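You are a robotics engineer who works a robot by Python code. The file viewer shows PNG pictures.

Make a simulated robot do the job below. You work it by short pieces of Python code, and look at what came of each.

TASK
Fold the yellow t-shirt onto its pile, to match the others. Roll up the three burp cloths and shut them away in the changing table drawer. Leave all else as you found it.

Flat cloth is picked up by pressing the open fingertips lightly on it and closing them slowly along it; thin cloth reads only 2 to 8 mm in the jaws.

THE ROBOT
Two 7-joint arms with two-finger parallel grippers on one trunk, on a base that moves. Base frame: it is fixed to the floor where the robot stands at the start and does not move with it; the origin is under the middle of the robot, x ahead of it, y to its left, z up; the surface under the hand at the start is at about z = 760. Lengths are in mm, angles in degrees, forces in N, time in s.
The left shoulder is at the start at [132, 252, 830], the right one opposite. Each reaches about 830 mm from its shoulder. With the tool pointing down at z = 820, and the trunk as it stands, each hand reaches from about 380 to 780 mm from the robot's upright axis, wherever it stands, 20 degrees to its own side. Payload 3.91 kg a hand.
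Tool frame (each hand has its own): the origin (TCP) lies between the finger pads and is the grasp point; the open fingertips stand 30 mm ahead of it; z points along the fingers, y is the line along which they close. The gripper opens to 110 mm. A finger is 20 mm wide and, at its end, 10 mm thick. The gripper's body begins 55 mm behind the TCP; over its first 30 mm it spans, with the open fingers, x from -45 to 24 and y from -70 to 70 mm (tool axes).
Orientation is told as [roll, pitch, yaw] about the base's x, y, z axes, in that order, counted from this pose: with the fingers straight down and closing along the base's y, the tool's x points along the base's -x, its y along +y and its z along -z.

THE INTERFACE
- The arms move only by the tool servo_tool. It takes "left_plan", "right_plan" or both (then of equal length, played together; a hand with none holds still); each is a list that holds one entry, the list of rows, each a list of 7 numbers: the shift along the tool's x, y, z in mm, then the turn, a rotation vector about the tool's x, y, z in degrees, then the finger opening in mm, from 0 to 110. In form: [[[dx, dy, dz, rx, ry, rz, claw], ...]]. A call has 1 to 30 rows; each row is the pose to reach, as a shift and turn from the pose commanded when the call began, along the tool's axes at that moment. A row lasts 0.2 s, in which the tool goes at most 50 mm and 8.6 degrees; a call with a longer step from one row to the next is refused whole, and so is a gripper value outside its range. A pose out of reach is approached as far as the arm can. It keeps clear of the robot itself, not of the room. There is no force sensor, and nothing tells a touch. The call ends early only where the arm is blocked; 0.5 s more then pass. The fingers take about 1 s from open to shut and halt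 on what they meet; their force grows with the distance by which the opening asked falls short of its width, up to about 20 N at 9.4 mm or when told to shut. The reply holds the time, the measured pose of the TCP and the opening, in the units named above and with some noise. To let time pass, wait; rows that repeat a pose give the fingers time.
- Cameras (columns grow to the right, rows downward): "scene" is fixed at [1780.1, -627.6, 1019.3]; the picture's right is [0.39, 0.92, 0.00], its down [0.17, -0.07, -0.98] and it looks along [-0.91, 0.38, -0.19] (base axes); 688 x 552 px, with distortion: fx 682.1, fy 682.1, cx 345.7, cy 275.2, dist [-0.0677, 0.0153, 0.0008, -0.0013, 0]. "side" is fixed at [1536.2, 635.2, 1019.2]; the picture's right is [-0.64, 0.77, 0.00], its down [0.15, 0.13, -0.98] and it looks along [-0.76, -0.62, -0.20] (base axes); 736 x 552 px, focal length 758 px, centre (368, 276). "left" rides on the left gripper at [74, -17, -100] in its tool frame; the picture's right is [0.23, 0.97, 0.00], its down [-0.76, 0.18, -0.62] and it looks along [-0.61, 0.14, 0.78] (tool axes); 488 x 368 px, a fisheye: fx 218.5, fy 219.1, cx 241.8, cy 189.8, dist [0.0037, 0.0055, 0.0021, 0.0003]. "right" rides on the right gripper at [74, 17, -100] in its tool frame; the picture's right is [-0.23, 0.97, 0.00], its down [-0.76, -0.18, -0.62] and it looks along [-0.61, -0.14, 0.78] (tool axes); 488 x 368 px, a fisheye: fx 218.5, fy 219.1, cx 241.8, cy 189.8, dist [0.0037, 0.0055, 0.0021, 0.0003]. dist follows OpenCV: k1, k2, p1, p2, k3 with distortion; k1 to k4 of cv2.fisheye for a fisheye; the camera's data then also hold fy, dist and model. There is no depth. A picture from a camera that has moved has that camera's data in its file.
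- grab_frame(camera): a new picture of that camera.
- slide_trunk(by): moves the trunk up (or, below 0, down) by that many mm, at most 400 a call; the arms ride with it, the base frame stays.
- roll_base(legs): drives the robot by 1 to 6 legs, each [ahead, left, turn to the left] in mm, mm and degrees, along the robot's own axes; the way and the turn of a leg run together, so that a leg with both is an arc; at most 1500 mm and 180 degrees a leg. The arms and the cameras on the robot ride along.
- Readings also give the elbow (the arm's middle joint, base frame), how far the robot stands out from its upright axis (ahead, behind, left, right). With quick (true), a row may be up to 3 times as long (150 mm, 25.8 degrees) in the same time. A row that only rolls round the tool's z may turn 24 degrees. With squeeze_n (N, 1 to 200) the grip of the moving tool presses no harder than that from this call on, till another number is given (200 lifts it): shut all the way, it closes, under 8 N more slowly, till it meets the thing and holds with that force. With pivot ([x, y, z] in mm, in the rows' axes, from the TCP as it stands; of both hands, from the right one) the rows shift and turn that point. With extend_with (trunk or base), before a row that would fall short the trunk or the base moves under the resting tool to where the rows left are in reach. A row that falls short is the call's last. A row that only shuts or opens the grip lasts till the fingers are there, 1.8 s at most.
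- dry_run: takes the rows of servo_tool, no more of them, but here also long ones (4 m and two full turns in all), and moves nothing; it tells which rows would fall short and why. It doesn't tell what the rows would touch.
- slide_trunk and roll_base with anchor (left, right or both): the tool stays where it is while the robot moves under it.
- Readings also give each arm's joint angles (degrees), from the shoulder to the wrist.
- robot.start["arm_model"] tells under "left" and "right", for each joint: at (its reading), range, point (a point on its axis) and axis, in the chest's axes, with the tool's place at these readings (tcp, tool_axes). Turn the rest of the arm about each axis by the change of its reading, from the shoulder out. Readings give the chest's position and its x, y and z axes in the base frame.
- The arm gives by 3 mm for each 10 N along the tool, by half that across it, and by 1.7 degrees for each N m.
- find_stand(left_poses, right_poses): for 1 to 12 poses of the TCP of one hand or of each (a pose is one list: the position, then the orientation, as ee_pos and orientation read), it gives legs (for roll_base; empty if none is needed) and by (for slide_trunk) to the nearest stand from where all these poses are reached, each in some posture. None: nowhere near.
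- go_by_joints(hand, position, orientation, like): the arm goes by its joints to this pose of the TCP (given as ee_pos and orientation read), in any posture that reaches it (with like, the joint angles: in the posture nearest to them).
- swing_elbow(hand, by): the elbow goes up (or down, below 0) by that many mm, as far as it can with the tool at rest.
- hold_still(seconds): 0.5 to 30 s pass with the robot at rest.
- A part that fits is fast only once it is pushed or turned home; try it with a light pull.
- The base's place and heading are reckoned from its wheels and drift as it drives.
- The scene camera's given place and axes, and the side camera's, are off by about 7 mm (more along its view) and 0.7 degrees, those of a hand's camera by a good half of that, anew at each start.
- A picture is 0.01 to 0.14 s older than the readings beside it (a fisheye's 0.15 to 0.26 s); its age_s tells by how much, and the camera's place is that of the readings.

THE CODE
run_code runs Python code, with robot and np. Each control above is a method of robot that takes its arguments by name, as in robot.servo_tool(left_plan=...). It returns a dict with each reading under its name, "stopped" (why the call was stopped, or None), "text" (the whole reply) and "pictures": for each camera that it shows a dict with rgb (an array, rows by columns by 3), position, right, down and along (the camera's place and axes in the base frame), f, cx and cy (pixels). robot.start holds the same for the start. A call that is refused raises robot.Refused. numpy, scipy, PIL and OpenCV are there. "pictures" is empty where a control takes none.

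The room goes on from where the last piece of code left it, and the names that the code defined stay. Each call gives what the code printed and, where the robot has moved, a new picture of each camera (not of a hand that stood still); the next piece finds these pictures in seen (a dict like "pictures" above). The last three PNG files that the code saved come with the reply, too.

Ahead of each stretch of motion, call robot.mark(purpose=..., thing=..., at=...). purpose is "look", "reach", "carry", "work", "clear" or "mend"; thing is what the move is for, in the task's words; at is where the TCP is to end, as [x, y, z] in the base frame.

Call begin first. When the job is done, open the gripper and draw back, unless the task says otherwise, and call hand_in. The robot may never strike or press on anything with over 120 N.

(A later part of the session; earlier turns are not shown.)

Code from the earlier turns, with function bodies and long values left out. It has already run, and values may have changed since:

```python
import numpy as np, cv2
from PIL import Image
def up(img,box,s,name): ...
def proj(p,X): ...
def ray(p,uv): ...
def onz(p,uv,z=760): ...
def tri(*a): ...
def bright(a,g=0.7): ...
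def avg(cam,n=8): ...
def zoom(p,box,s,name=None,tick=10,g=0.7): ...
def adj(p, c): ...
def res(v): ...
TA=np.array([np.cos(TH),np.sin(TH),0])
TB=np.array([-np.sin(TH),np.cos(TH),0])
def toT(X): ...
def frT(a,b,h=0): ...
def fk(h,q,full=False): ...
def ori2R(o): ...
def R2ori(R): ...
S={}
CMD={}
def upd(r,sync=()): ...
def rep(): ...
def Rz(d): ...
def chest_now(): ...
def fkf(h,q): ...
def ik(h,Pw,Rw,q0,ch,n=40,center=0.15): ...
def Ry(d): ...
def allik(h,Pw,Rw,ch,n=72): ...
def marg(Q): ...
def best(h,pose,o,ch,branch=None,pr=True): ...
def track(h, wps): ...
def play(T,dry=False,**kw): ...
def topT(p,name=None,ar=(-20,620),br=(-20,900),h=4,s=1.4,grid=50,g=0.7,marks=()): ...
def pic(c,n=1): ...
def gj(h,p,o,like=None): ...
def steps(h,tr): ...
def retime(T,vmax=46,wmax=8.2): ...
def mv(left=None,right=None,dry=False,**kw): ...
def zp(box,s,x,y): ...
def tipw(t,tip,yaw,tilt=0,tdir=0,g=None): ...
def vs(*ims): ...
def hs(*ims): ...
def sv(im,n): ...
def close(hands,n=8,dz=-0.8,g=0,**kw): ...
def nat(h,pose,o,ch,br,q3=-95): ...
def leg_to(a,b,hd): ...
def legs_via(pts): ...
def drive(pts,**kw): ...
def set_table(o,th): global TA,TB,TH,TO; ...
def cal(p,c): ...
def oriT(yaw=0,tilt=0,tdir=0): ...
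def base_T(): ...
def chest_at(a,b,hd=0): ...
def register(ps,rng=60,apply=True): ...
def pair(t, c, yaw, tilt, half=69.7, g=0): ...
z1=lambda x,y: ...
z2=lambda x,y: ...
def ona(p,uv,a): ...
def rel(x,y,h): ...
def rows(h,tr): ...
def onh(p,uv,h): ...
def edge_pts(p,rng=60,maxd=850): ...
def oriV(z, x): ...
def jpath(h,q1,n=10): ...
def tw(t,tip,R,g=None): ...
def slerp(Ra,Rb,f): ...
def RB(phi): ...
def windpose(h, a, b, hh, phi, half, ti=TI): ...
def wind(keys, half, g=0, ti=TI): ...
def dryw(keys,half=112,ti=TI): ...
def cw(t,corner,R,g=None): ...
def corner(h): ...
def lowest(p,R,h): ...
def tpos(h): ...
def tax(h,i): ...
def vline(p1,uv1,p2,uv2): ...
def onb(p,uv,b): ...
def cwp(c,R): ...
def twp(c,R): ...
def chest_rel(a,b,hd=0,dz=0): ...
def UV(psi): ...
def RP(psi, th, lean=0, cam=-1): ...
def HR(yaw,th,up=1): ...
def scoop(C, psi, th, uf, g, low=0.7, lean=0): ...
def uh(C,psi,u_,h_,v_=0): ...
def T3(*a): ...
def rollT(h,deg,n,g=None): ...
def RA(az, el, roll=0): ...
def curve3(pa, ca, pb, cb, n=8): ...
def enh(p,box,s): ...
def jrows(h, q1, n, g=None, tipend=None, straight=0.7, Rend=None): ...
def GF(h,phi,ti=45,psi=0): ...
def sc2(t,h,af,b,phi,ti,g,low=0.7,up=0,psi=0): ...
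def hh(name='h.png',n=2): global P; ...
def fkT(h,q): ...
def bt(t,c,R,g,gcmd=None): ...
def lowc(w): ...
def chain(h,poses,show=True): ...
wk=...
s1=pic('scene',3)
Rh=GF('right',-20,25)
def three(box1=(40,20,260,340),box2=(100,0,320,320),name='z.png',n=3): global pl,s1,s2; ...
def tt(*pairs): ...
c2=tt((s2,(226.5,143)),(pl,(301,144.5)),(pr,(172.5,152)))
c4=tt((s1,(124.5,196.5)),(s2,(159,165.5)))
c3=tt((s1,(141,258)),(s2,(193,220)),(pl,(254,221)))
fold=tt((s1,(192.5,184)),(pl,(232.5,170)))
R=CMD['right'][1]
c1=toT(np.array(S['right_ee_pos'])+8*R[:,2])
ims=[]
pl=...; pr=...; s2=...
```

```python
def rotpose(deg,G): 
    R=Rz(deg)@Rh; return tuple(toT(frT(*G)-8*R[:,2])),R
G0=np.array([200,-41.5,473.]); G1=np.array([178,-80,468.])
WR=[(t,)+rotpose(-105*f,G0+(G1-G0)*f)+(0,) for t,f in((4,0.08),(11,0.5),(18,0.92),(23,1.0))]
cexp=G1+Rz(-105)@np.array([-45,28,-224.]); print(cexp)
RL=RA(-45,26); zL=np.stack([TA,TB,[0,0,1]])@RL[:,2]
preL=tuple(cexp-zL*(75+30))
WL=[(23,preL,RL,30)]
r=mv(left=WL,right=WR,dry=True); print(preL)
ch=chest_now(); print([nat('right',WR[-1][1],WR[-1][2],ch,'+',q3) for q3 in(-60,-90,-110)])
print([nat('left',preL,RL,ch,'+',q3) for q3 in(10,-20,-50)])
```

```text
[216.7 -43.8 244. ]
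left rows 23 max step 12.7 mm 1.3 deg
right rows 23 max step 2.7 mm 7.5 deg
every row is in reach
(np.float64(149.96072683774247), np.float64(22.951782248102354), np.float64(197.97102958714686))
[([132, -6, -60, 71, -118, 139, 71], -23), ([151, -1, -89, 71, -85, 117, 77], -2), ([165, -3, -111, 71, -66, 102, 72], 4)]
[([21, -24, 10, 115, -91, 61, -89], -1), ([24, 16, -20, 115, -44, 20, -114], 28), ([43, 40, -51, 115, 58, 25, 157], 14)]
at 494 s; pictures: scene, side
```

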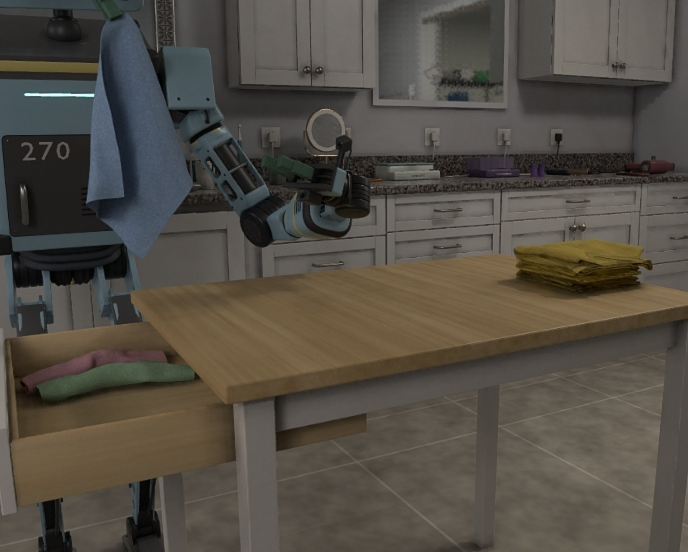

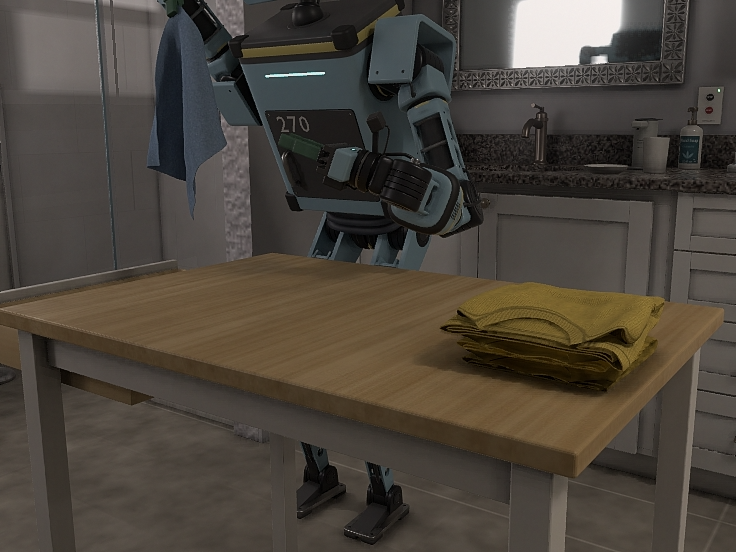

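```python
WL=[(12,(178,150,214),RA(-60,23),30),(23,preL,RL,30)]
robot.mark(purpose='reach',thing='blue burp cloth',at=frT(*preL).tolist())
mv(left=WL,right=WR); rep()
```

```text
left T [150.   22.4 197.1] cmd [150.  23. 198.] ori [180.1, 64.2, -43.8] open 30.1 q [20, -4, -5, 116, -77, 39, -92] elb [-272.  162.   45.]
right T [172.8 -74.1 476.4] cmd [175.4 -76.7 474.8] ori [21.7, 23.5, 175.5] open 2.0 q [160, -2, -102, 72, -73, 108, 75] elb [ -18. -279.  602.]
t 499.2 stopped None base [159.1, -659.4, 1.0] chest [204.7, -658.8, 1146.3] trunk [-401.0, 114.0] out [546.0, 291.0, 311.0, 309.0]
at 499 s; pictures: scene, right, left, side
```

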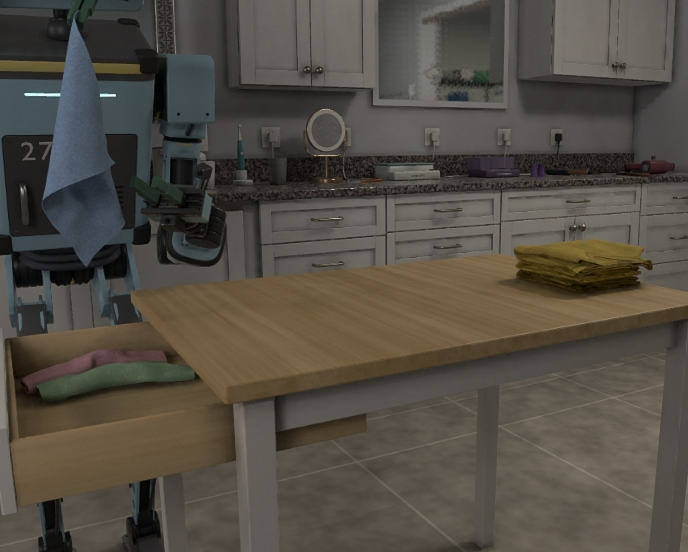

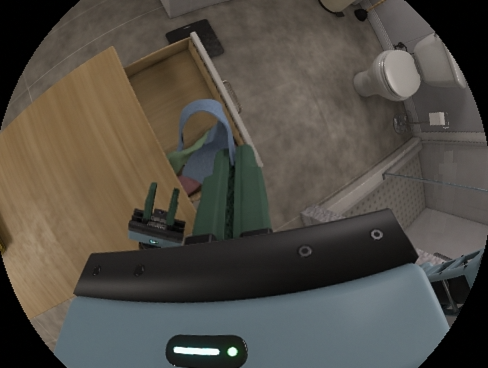

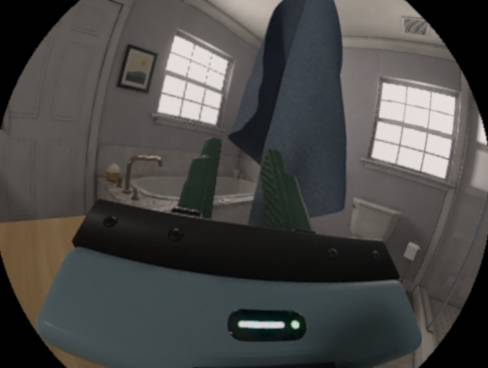

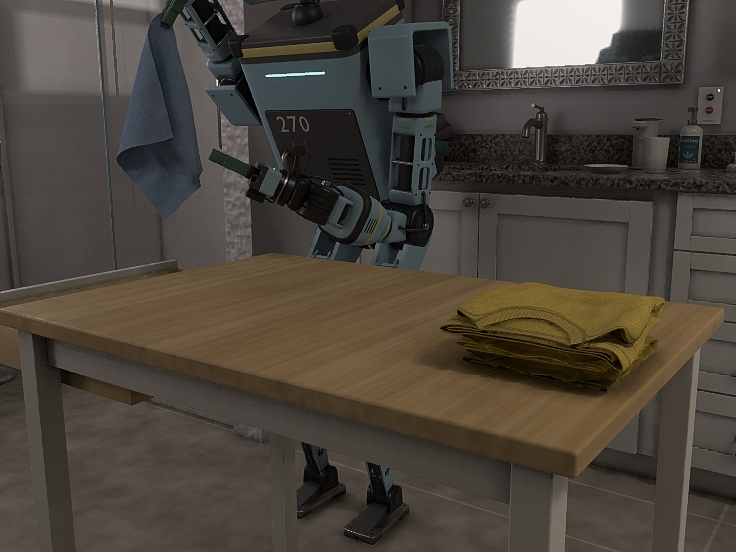

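```python
s1=pic('scene',2); s2=pic('side',2); pl=pic('left',2); pr=pic('right',2)
Image.fromarray(np.vstack([np.hstack([zoom(s1,(20,90,220,280),4),zoom(s2,(80,70,280,260),4)]),np.hstack([zoom(pl,(150,30,350,220),4),zoom(pr,(120,50,320,240),4)])])).save('z.png')
```

```text
at 503 s; pictures: z.png
```

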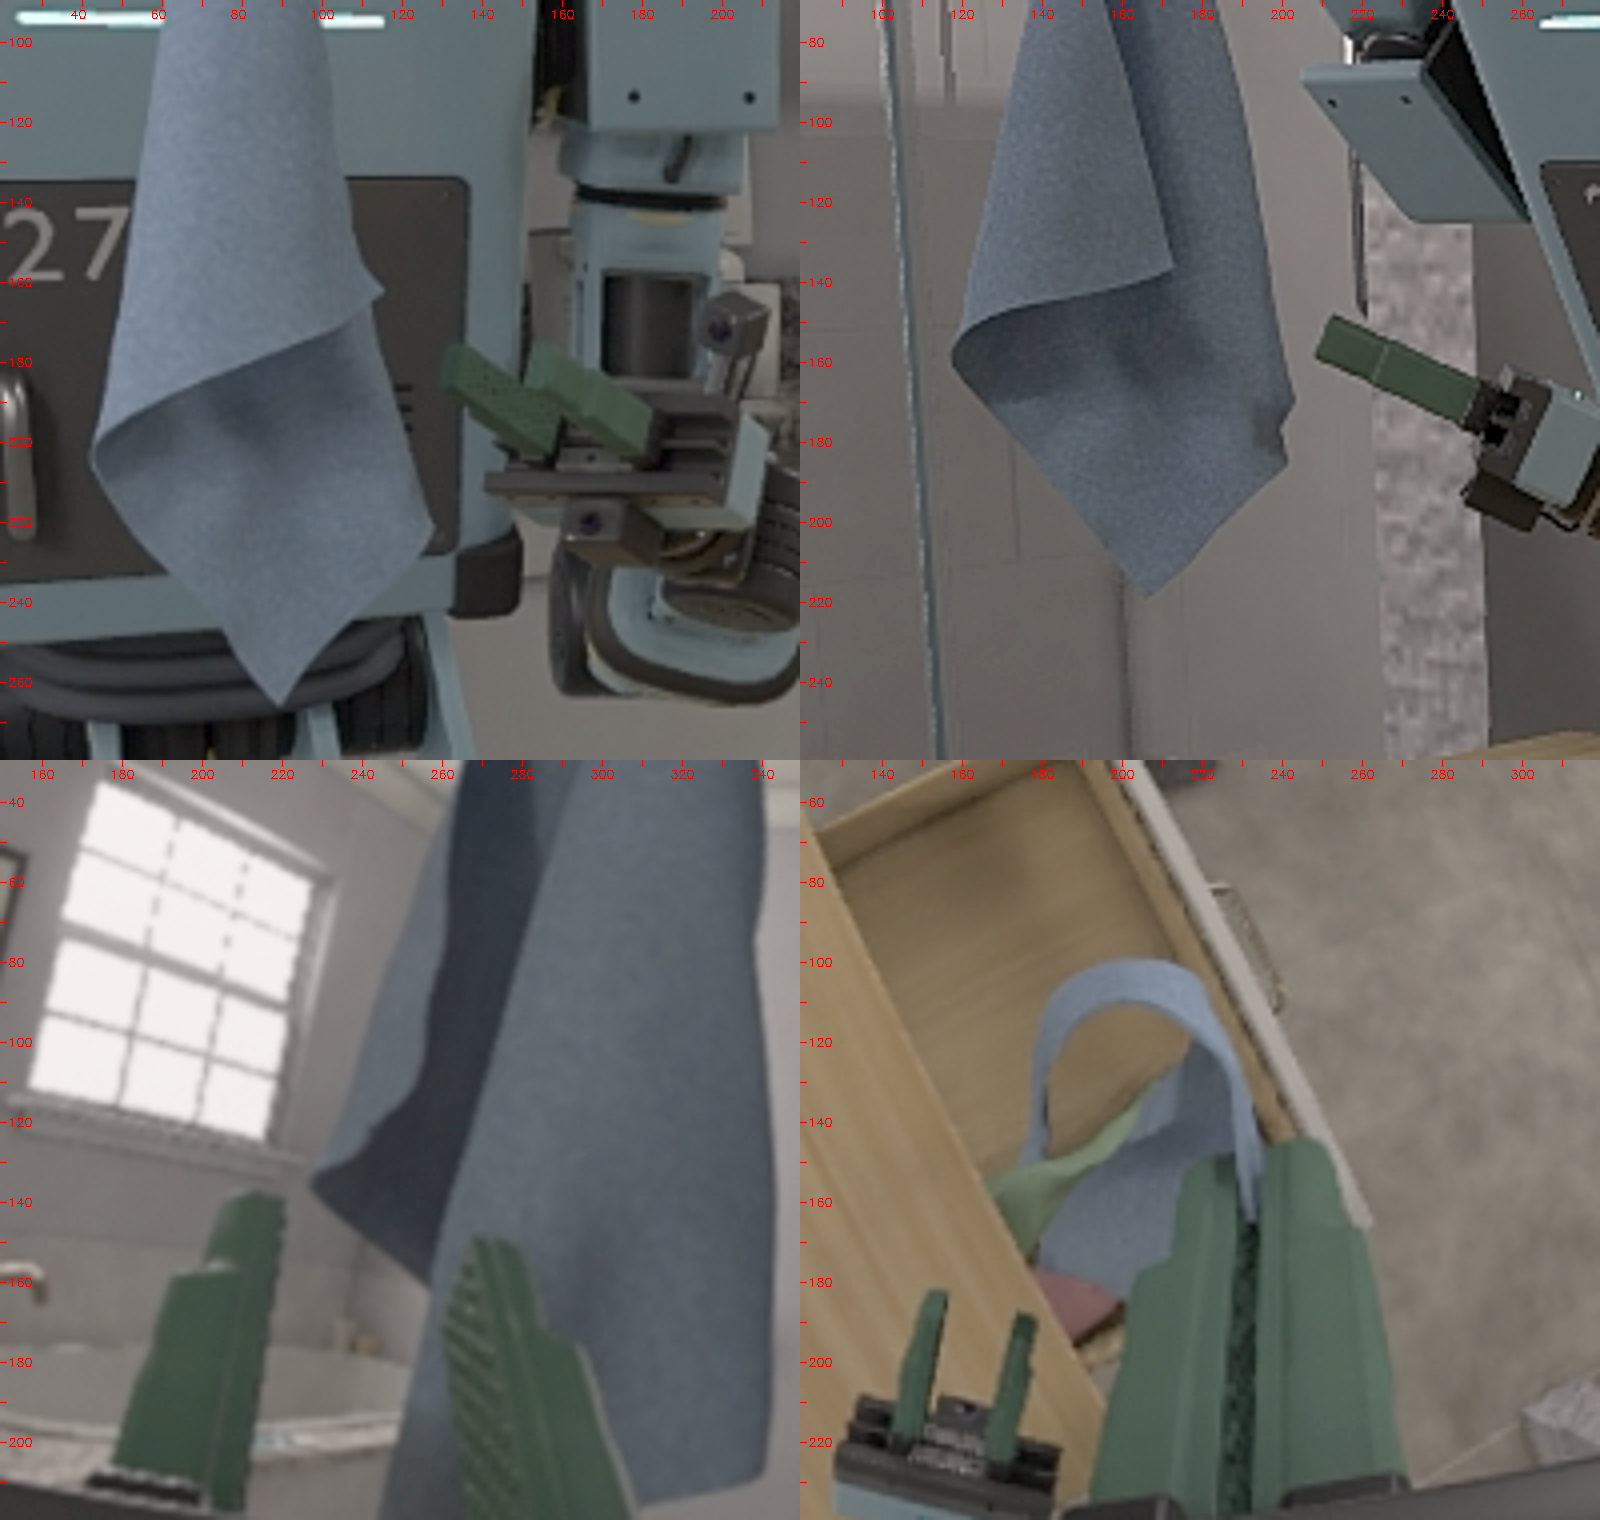

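```python
c2=tt((s1,(115,162.5)),(s2,(172,136.5)),(pr,(174,152))); print(c2, proj(pl,frT(*c2[0])))
print(tt((s1,(115,162.5)),(s2,(172,136.5))))
def curve(pA,ptsA,pB,ptsB):
    B=np.array(ptsB,float); Bd=np.vstack([np.linspace(B[i],B[i+1],30) for i in range(len(B)-1)]); out=[]
    for u in ptsA:
        res=[tri((pA,u),(pB,tuple(v))) for v in Bd]; i=int(np.argmin([r[1][0] for r in res])); out.append((toT(res[i][0]).round().tolist(),res[i][1][0]))
    return out
print('short',curve(s2,[(170.5,125),(168.5,113),(165.5,100),(159.5,80)],s1,[(115,162.5),(111,156),(108,144),(105,130),(101,105),(99,90)]))
print('long',curve(s2,[(165,138.5),(155,141),(145,143.5),(135,146)],s1,[(115,162.5),(108,169),(100,173),(85,178),(70,184),(55,191),(46,198)]))
print('fold',tt((s1,(127.5,221)),(s2,(201,185))))
Image.fromarray(np.hstack([zoom(pl,(210,60,300,170),8),zoom(pr,(150,90,240,200),8)])).save('z.png')
```

```text
(array([214.1, -40.6, 241.6]), [3.2, 2.0, 4.2]) [239.3 122.1]
(array([213.6, -43.7, 241.4]), [1.0, 1.0])
short [([210.0, -50.0, 261.0], 0.0), ([211.0, -53.0, 283.0], 0.0), ([213.0, -56.0, 306.0], 0.3), ([221.0, -60.0, 342.0], 0.0)]
long [([224.0, -52.0, 237.0], 0.1), ([240.0, -60.0, 233.0], 0.0), ([253.0, -73.0, 228.0], 0.0), ([262.0, -90.0, 224.0], 0.0)]
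fold (array([167. , -23.3, 148.3]), [0.9, 0.9])
at 503 s; pictures: z.png
```

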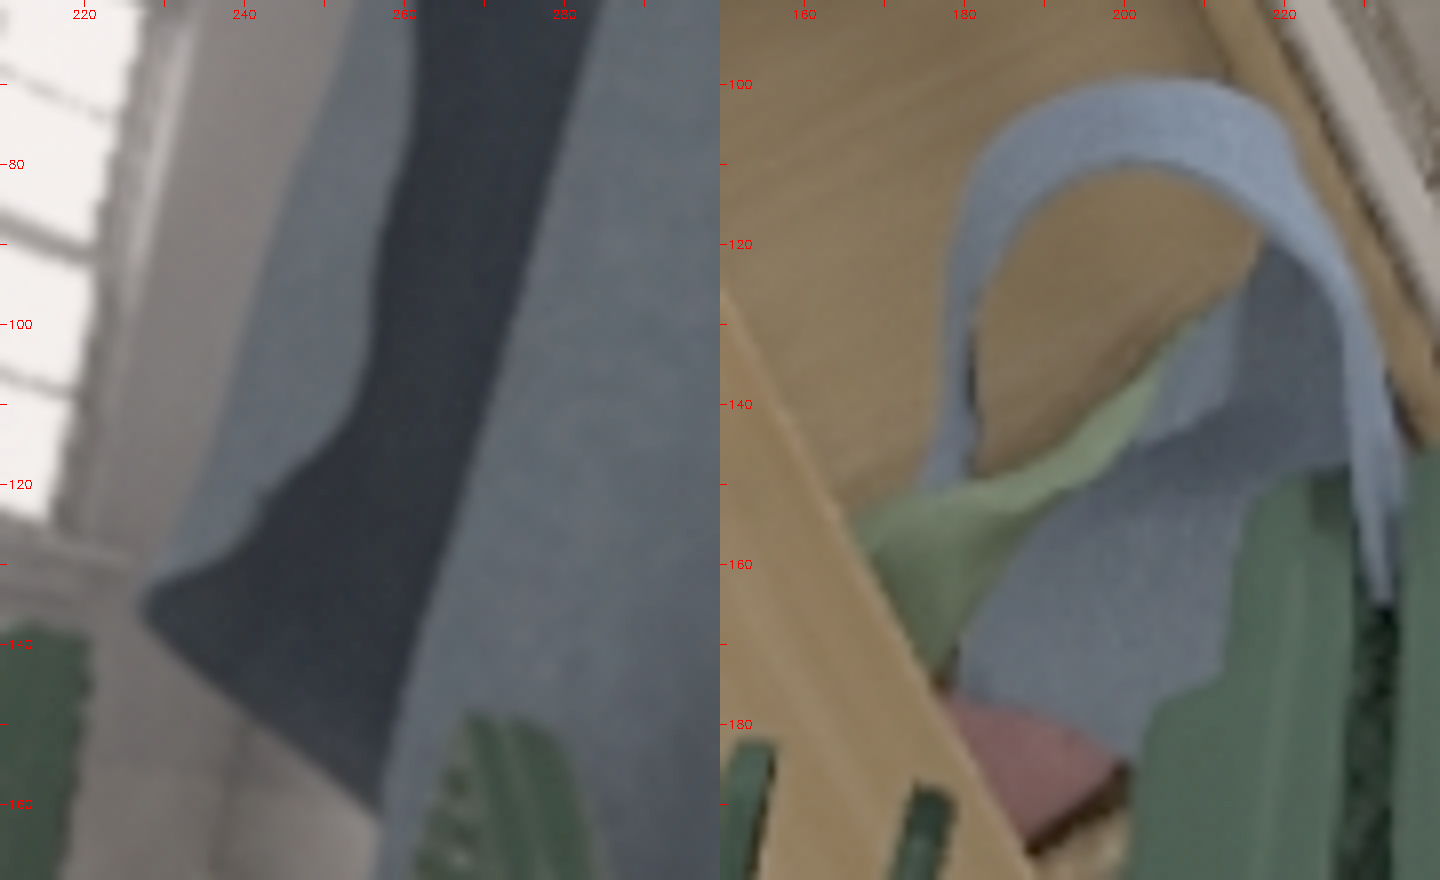

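```python
RL=RA(-59,30); zL=np.stack([TA,TB,[0,0,1]])@RL[:,2]; tipf=np.array([224.5,-56.5,252.5])
WL=[tw(4,(190,-1,219),RA(-54,28),29),tw(7,tuple(tipf-42*zL),RL,28),tw(12,tuple(tipf),RL,28)]
r=mv(left=WL,dry=True)
if 'every' in r['text']:
    robot.mark(purpose='reach',thing='blue burp cloth',at=frT(*WL[-1][1]).tolist())
    mv(left=WL); rep()
    s1=pic('scene',2); s2=pic('side',2); pl=pic('left',2); pr=pic('right',2)
    Image.fromarray(np.vstack([np.hstack([zoom(s1,(60,110,180,220),7),zoom(s2,(120,85,240,195),7)]),np.hstack([zoom(pl,(180,90,300,200),7),zoom(pr,(130,95,250,205),7)])])).save('z.png')
```

```text
left rows 12 max step 12.1 mm 2.5 deg
every row is in reach
left T [211.1 -33.2 237.8] cmd [211.1 -34.2 237.5] ori [180.0, 59.8, -57.6] open 28.4 q [38, -5, -9, 100, -72, 45, -89] elb [-168.  154.   58.]
right T [172.8 -74.2 476.4] cmd [175.4 -76.7 474.8] ori [21.7, 23.5, 175.5] open 2.0 q [160, -2, -102, 72, -73, 108, 75] elb [ -18. -279.  602.]
t 505.9 stopped None base [159.2, -659.4, 1.0] chest [204.8, -658.9, 1146.3] trunk [-401.0, 114.0] out [571.0, 291.0, 312.0, 309.0]
at 506 s; pictures: scene, left, side, z.png
```

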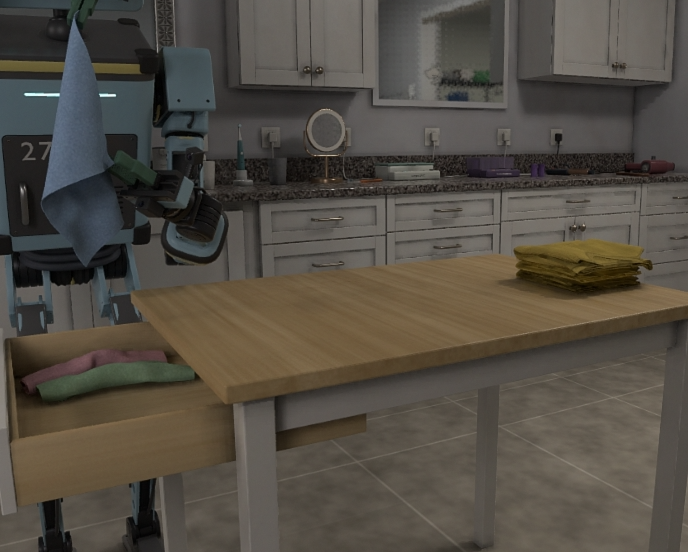

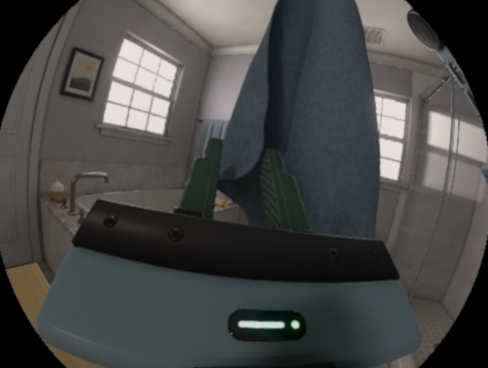

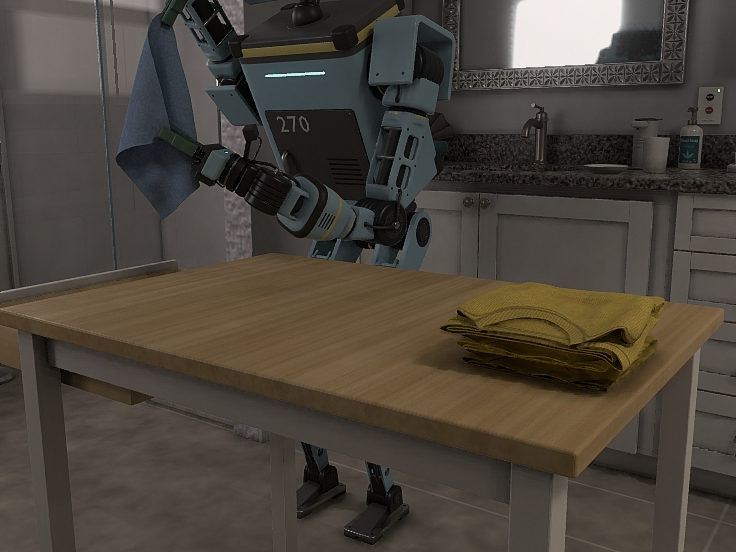

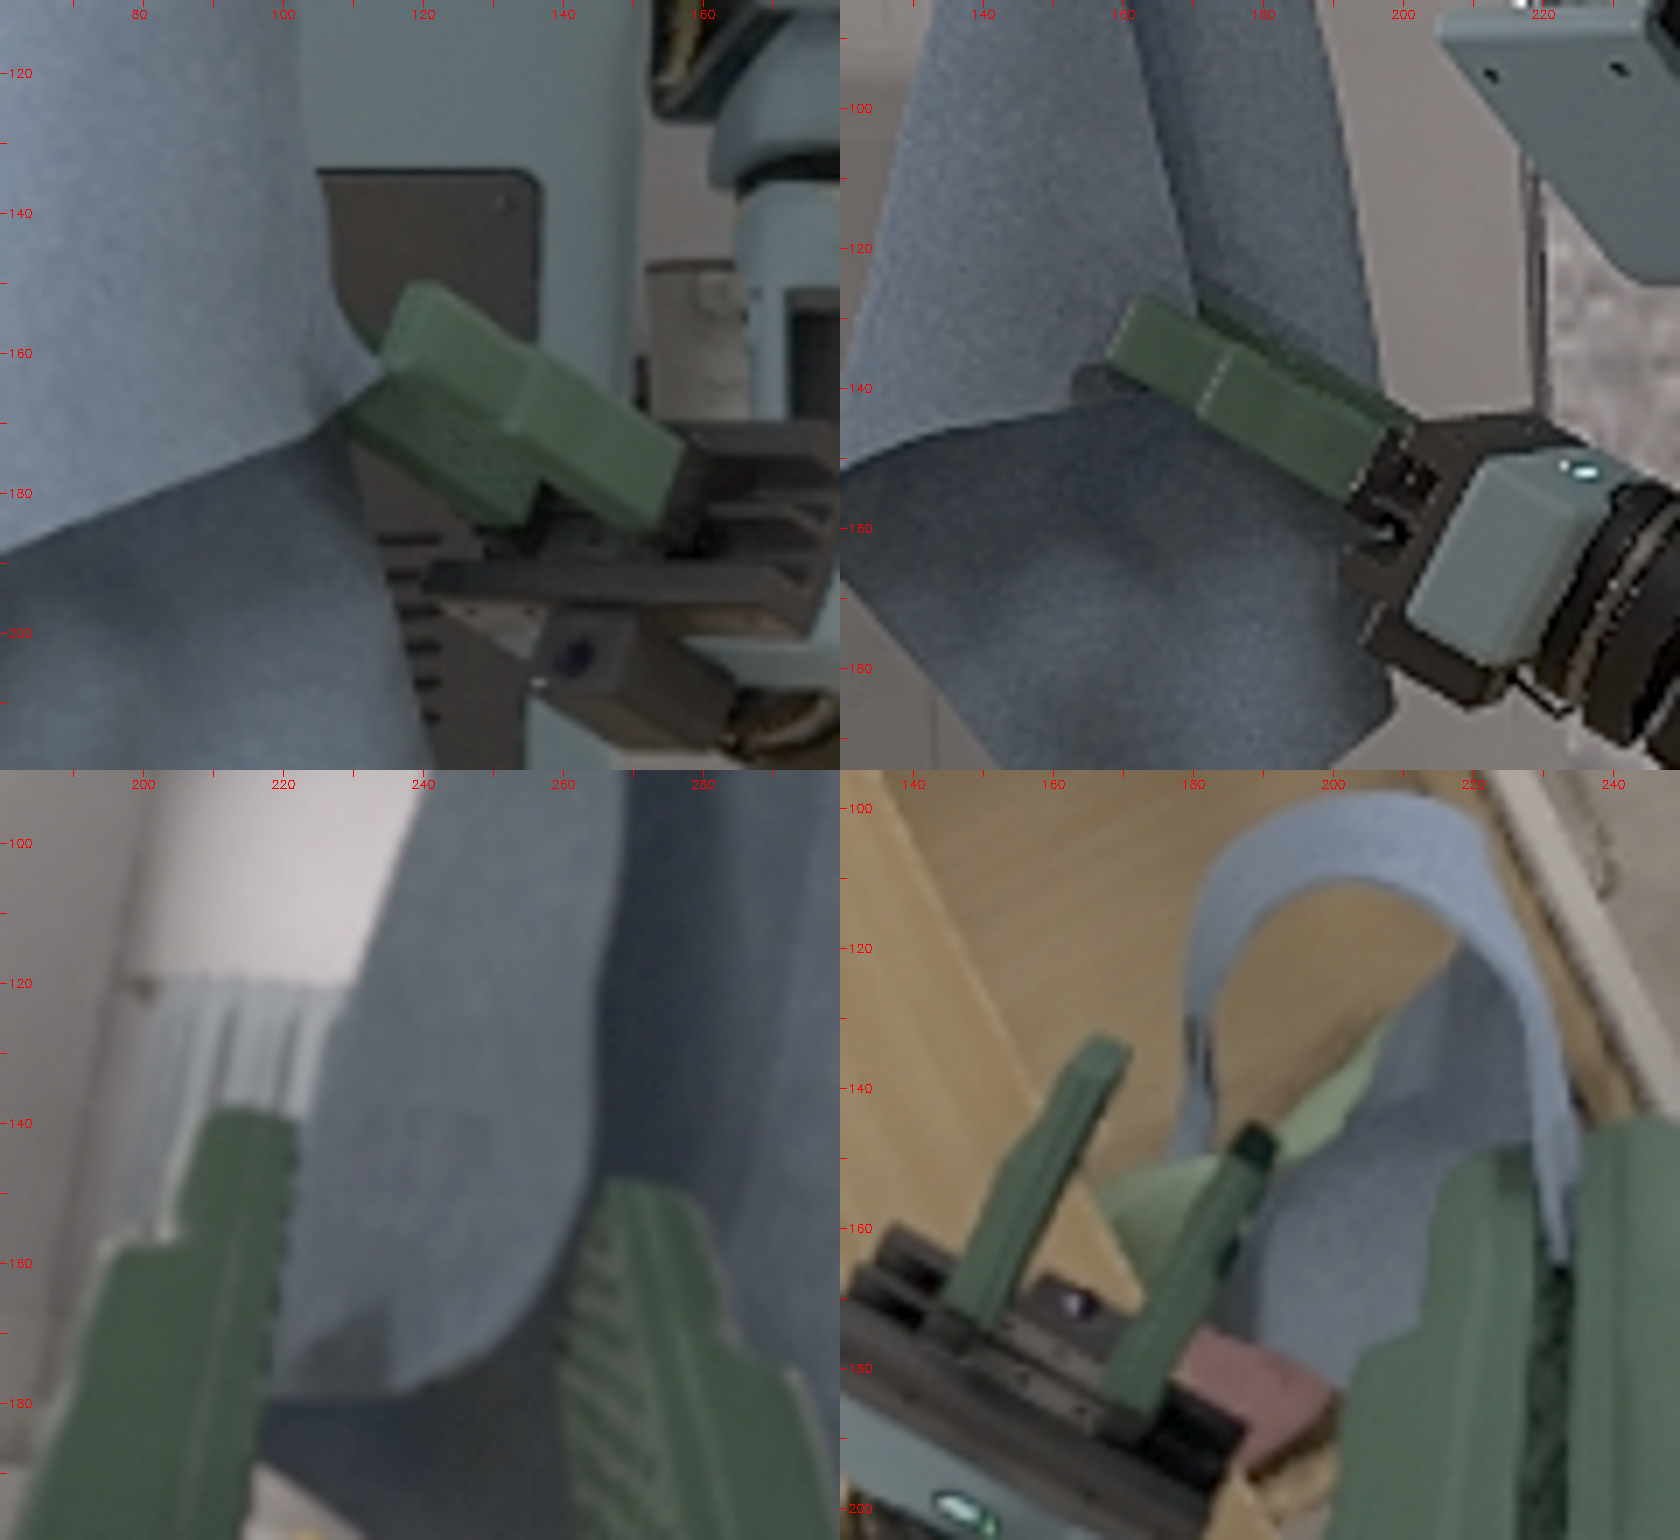

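```python
mv(left=[(1,None,None,0)]); rep()
s1=pic('scene',2); s2=pic('side',2); pl=pic('left',2); pr=pic('right',2)
Image.fromarray(np.vstack([np.hstack([zoom(s1,(60,110,180,220),7),zoom(s2,(120,85,240,195),7)]),np.hstack([zoom(pl,(180,90,300,200),7),zoom(pr,(130,95,250,205),7)])])).save('z.png')
```

```text
left T [210.  -34.7 237.7] cmd [211.1 -34.2 237.5] ori [180.0, 59.8, -58.2] open 2.1 q [38, -5, -9, 100, -71, 46, -89] elb [-166.  155.   57.]
right T [172.8 -74.2 476.5] cmd [175.4 -76.7 474.8] ori [21.7, 23.5, 175.5] open 2.0 q [160, -2, -102, 72, -73, 108, 75] elb [ -18. -279.  602.]
t 507.2 stopped None base [159.1, -659.4, 1.0] chest [204.8, -658.9, 1146.3] trunk [-401.0, 114.0] out [564.0, 291.0, 312.0, 309.0]
at 508 s; pictures: scene, left, side, z.png
```

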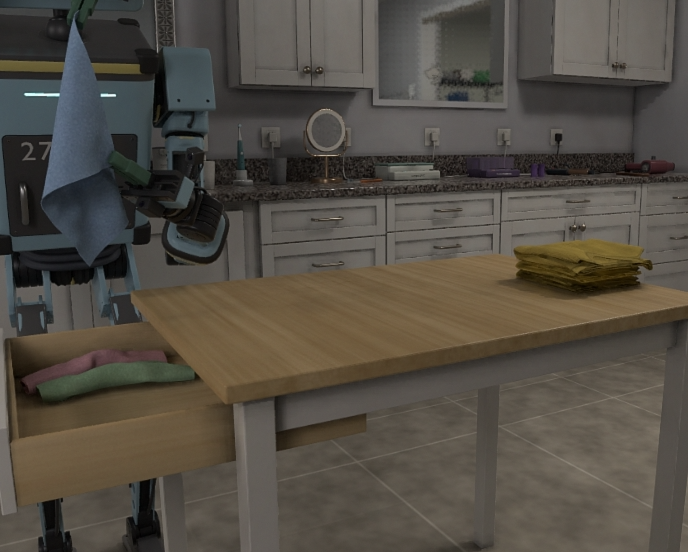

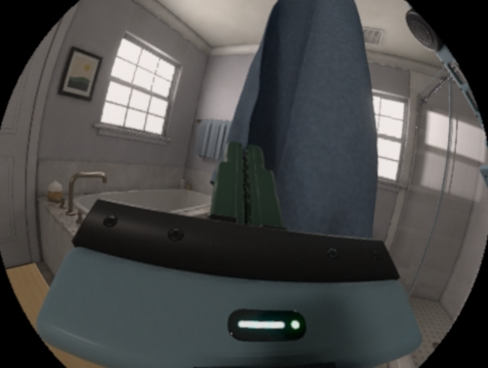

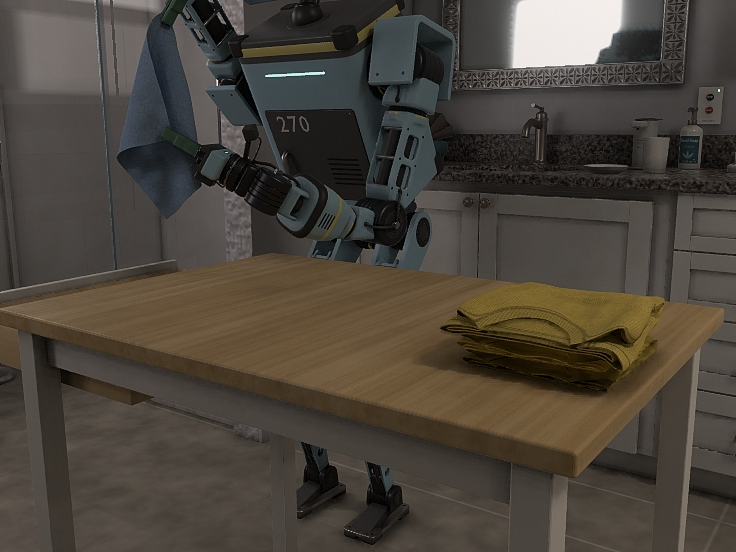

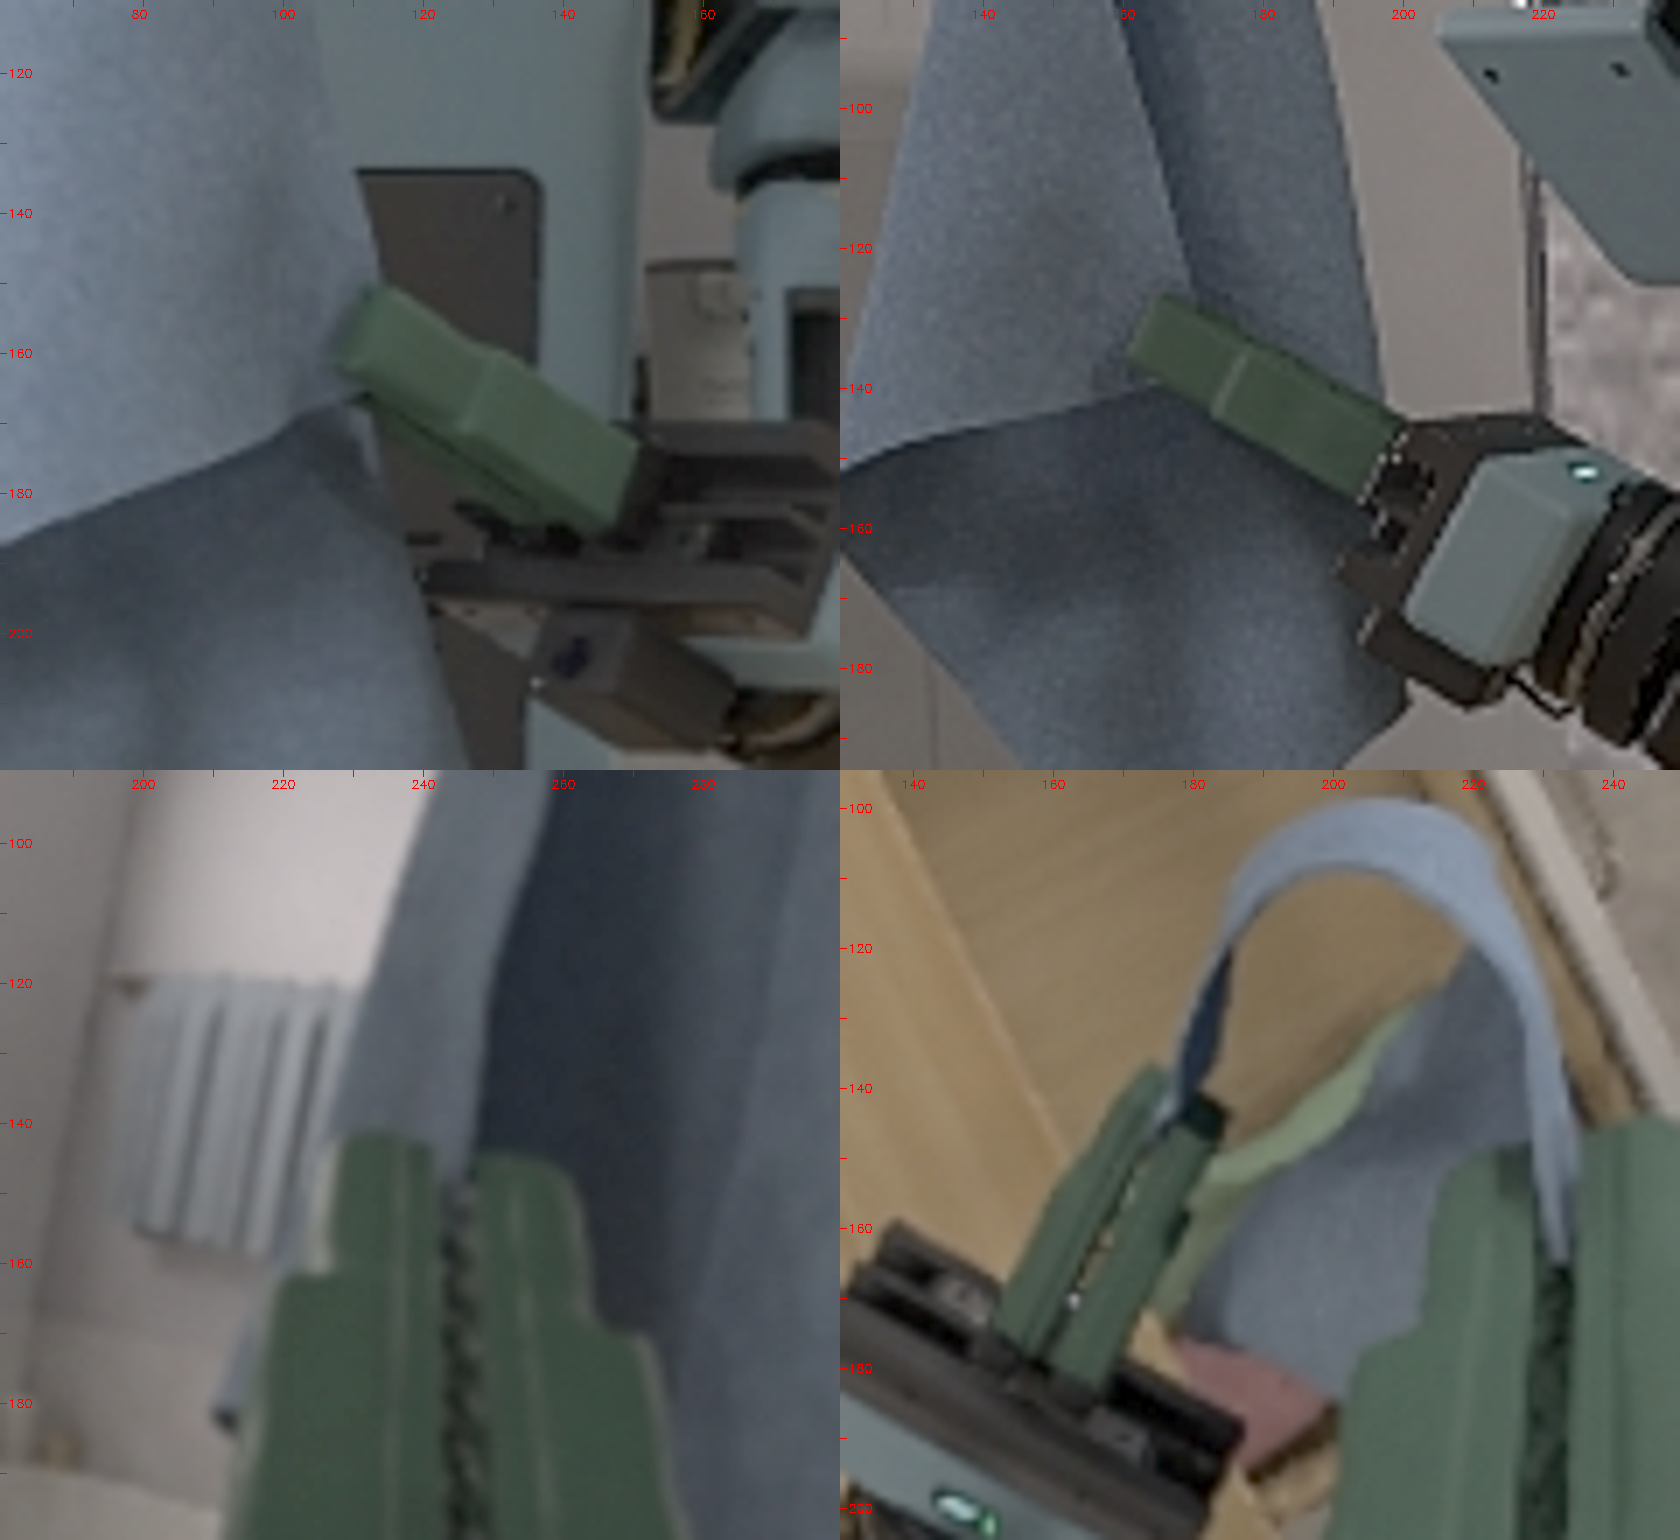

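```python
def tipof(h): 
    p,R,g=CMD[h]; return toT(p+30*R[:,2])
pL,RLw=windpose('left',205,10,325,0,106); pR,RRw=windpose('right',205,10,325,0,106)
tL1=toT(frT(*pL)+30*RLw[:,2]); tR1=toT(frT(*pR)+30*RRw[:,2]); tL0,tR0=tipof('left'),tipof('right'); print(tL0,tR0,tL1,tR1)
n=26; f=np.arange(1,n+1)/n; f=f-np.sin(2*np.pi*f)/(2*np.pi)*0.7
m0,m1=(tL0+tR0)/2,(tL1+tR1)/2; d0,d1=tL0-tR0,tL1-tR1; L0,L1=np.linalg.norm(d0),np.linalg.norm(d1); an=np.arccos(d0@d1/L0/L1)
TL=[];TR=[]; RL0,RR0=CMD['left'][1],CMD['right'][1]
for x in f:
    d=(np.sin((1-x)*an)*d0/L0+np.sin(x*an)*d1/L1)/np.sin(an)*(L0+(L1-L0)*x-14*np.sin(np.pi*x)); m=m0+(m1-m0)*x
    Rl=slerp(RL0,RLw,x); Rr=Rz(-105*(1-x))@slerp(Rh,RRw,x)
    TL.append((frT(*(m+d/2))-30*Rl[:,2],Rl,0)); TR.append((frT(*(m-d/2))-30*Rr[:,2],Rr,0))
T=retime({'left':TL,'right':TR}); r=play(T,dry=True)
rw={h:[T[h][i] for i in np.linspace(1,len(T[h])-1,10).astype(int)]+[(frT(*windpose(h,*k,112)[0]),windpose(h,*k,112)[1],0) for k in wk[1:]] for h in T}
print(robot.dry_run(**{h+'_plan':[rows(h,rw[h])] for h in rw})['text'][:500])
```

```text
[224.5 -56.5 252.5] [185.2 -89.  449.3] [205.  110.7 323.5] [205.  -90.7 323.5]
left rows 26 max step 13.3 mm 4.5 deg
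right rows 26 max step 10.0 mm 7.6 deg
every row is in reach
every row is in reach
at 508 s; pictures: scene, side
```

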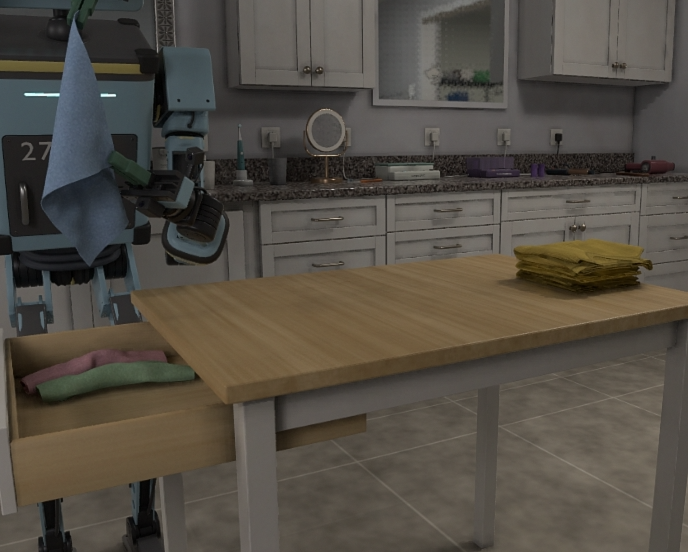

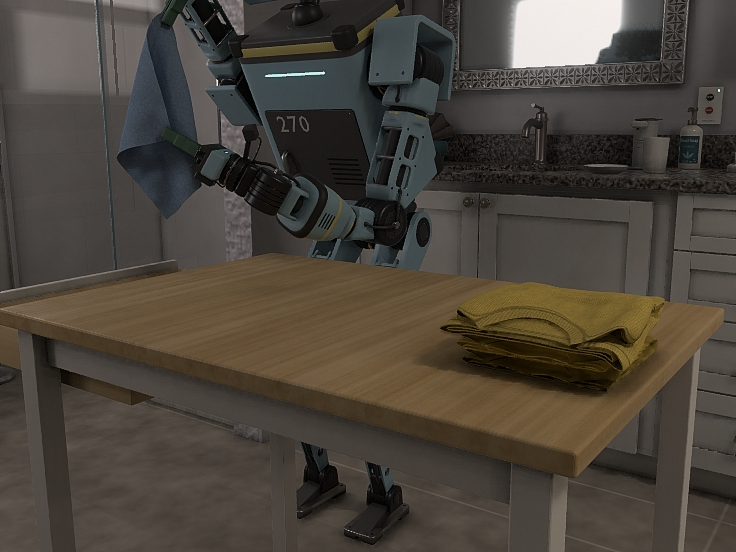

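```python
robot.mark(purpose='work',thing='blue burp cloth',at=frT(*pL).tolist())
play(T); rep()
```

```text
left T [203.5 136.1 339.3] cmd [205.  136.1 339.4] ori [-0.1, 57.8, 91.1] open 2.0 q [82, 38, -22, 94, -73, 94, -42] elb [-20. 383. 246.]
right T [ 202.1 -115.3  341.2] cmd [ 205.  -116.1  339.4] ori [0.6, 57.8, -88.2] open 2.0 q [112, 40, -73, 97, -57, 56, -40] elb [  13. -507.  368.]
t 513.2 stopped None base [159.2, -659.4, 1.0] chest [205.0, -658.4, 1147.8] trunk [-401.0, 114.0] out [583.0, 290.0, 525.0, 518.0]
at 513 s; pictures: scene, right, left, side
```

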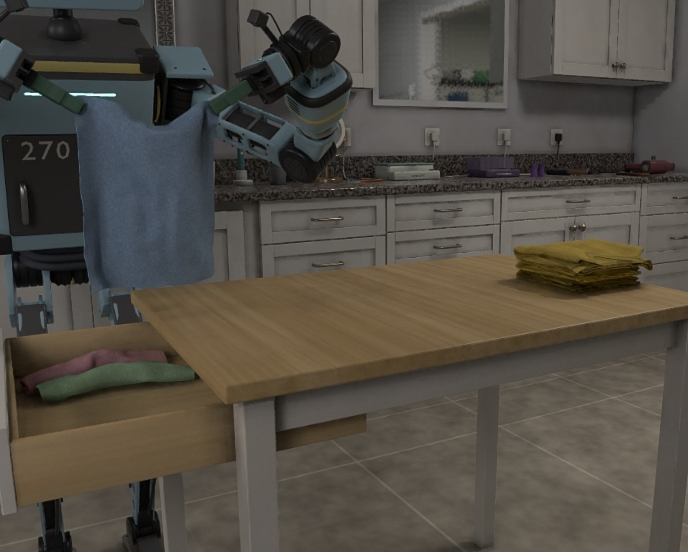

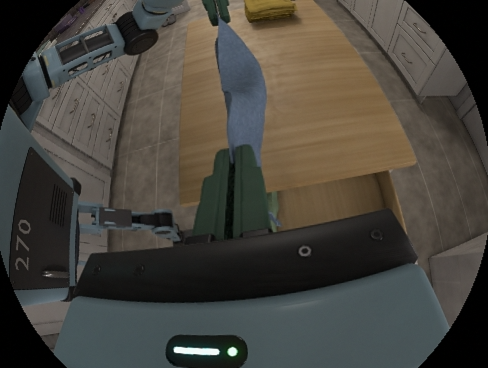

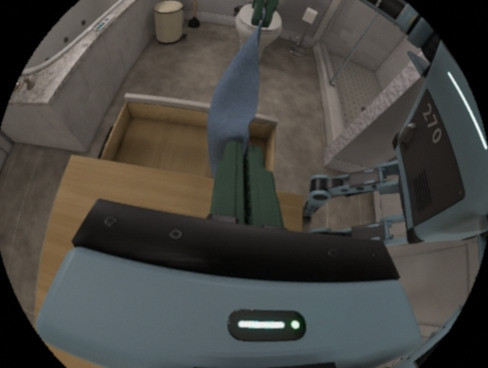

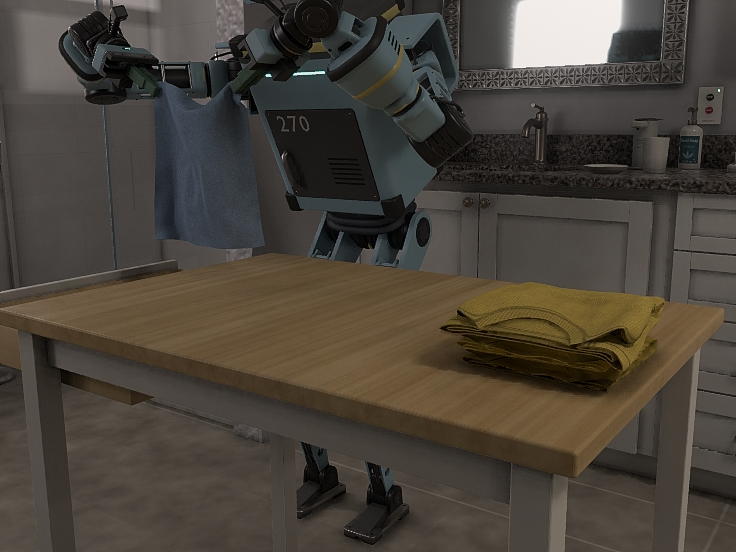

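```python
s1=pic('scene',2); s2=pic('side',2); hh()
Image.fromarray(np.hstack([zoom(s1,(30,70,260,320),4),zoom(s2,(100,50,330,300),4)])).save('z.png')
```

```text
at 514 s; pictures: h.png, z.png
```

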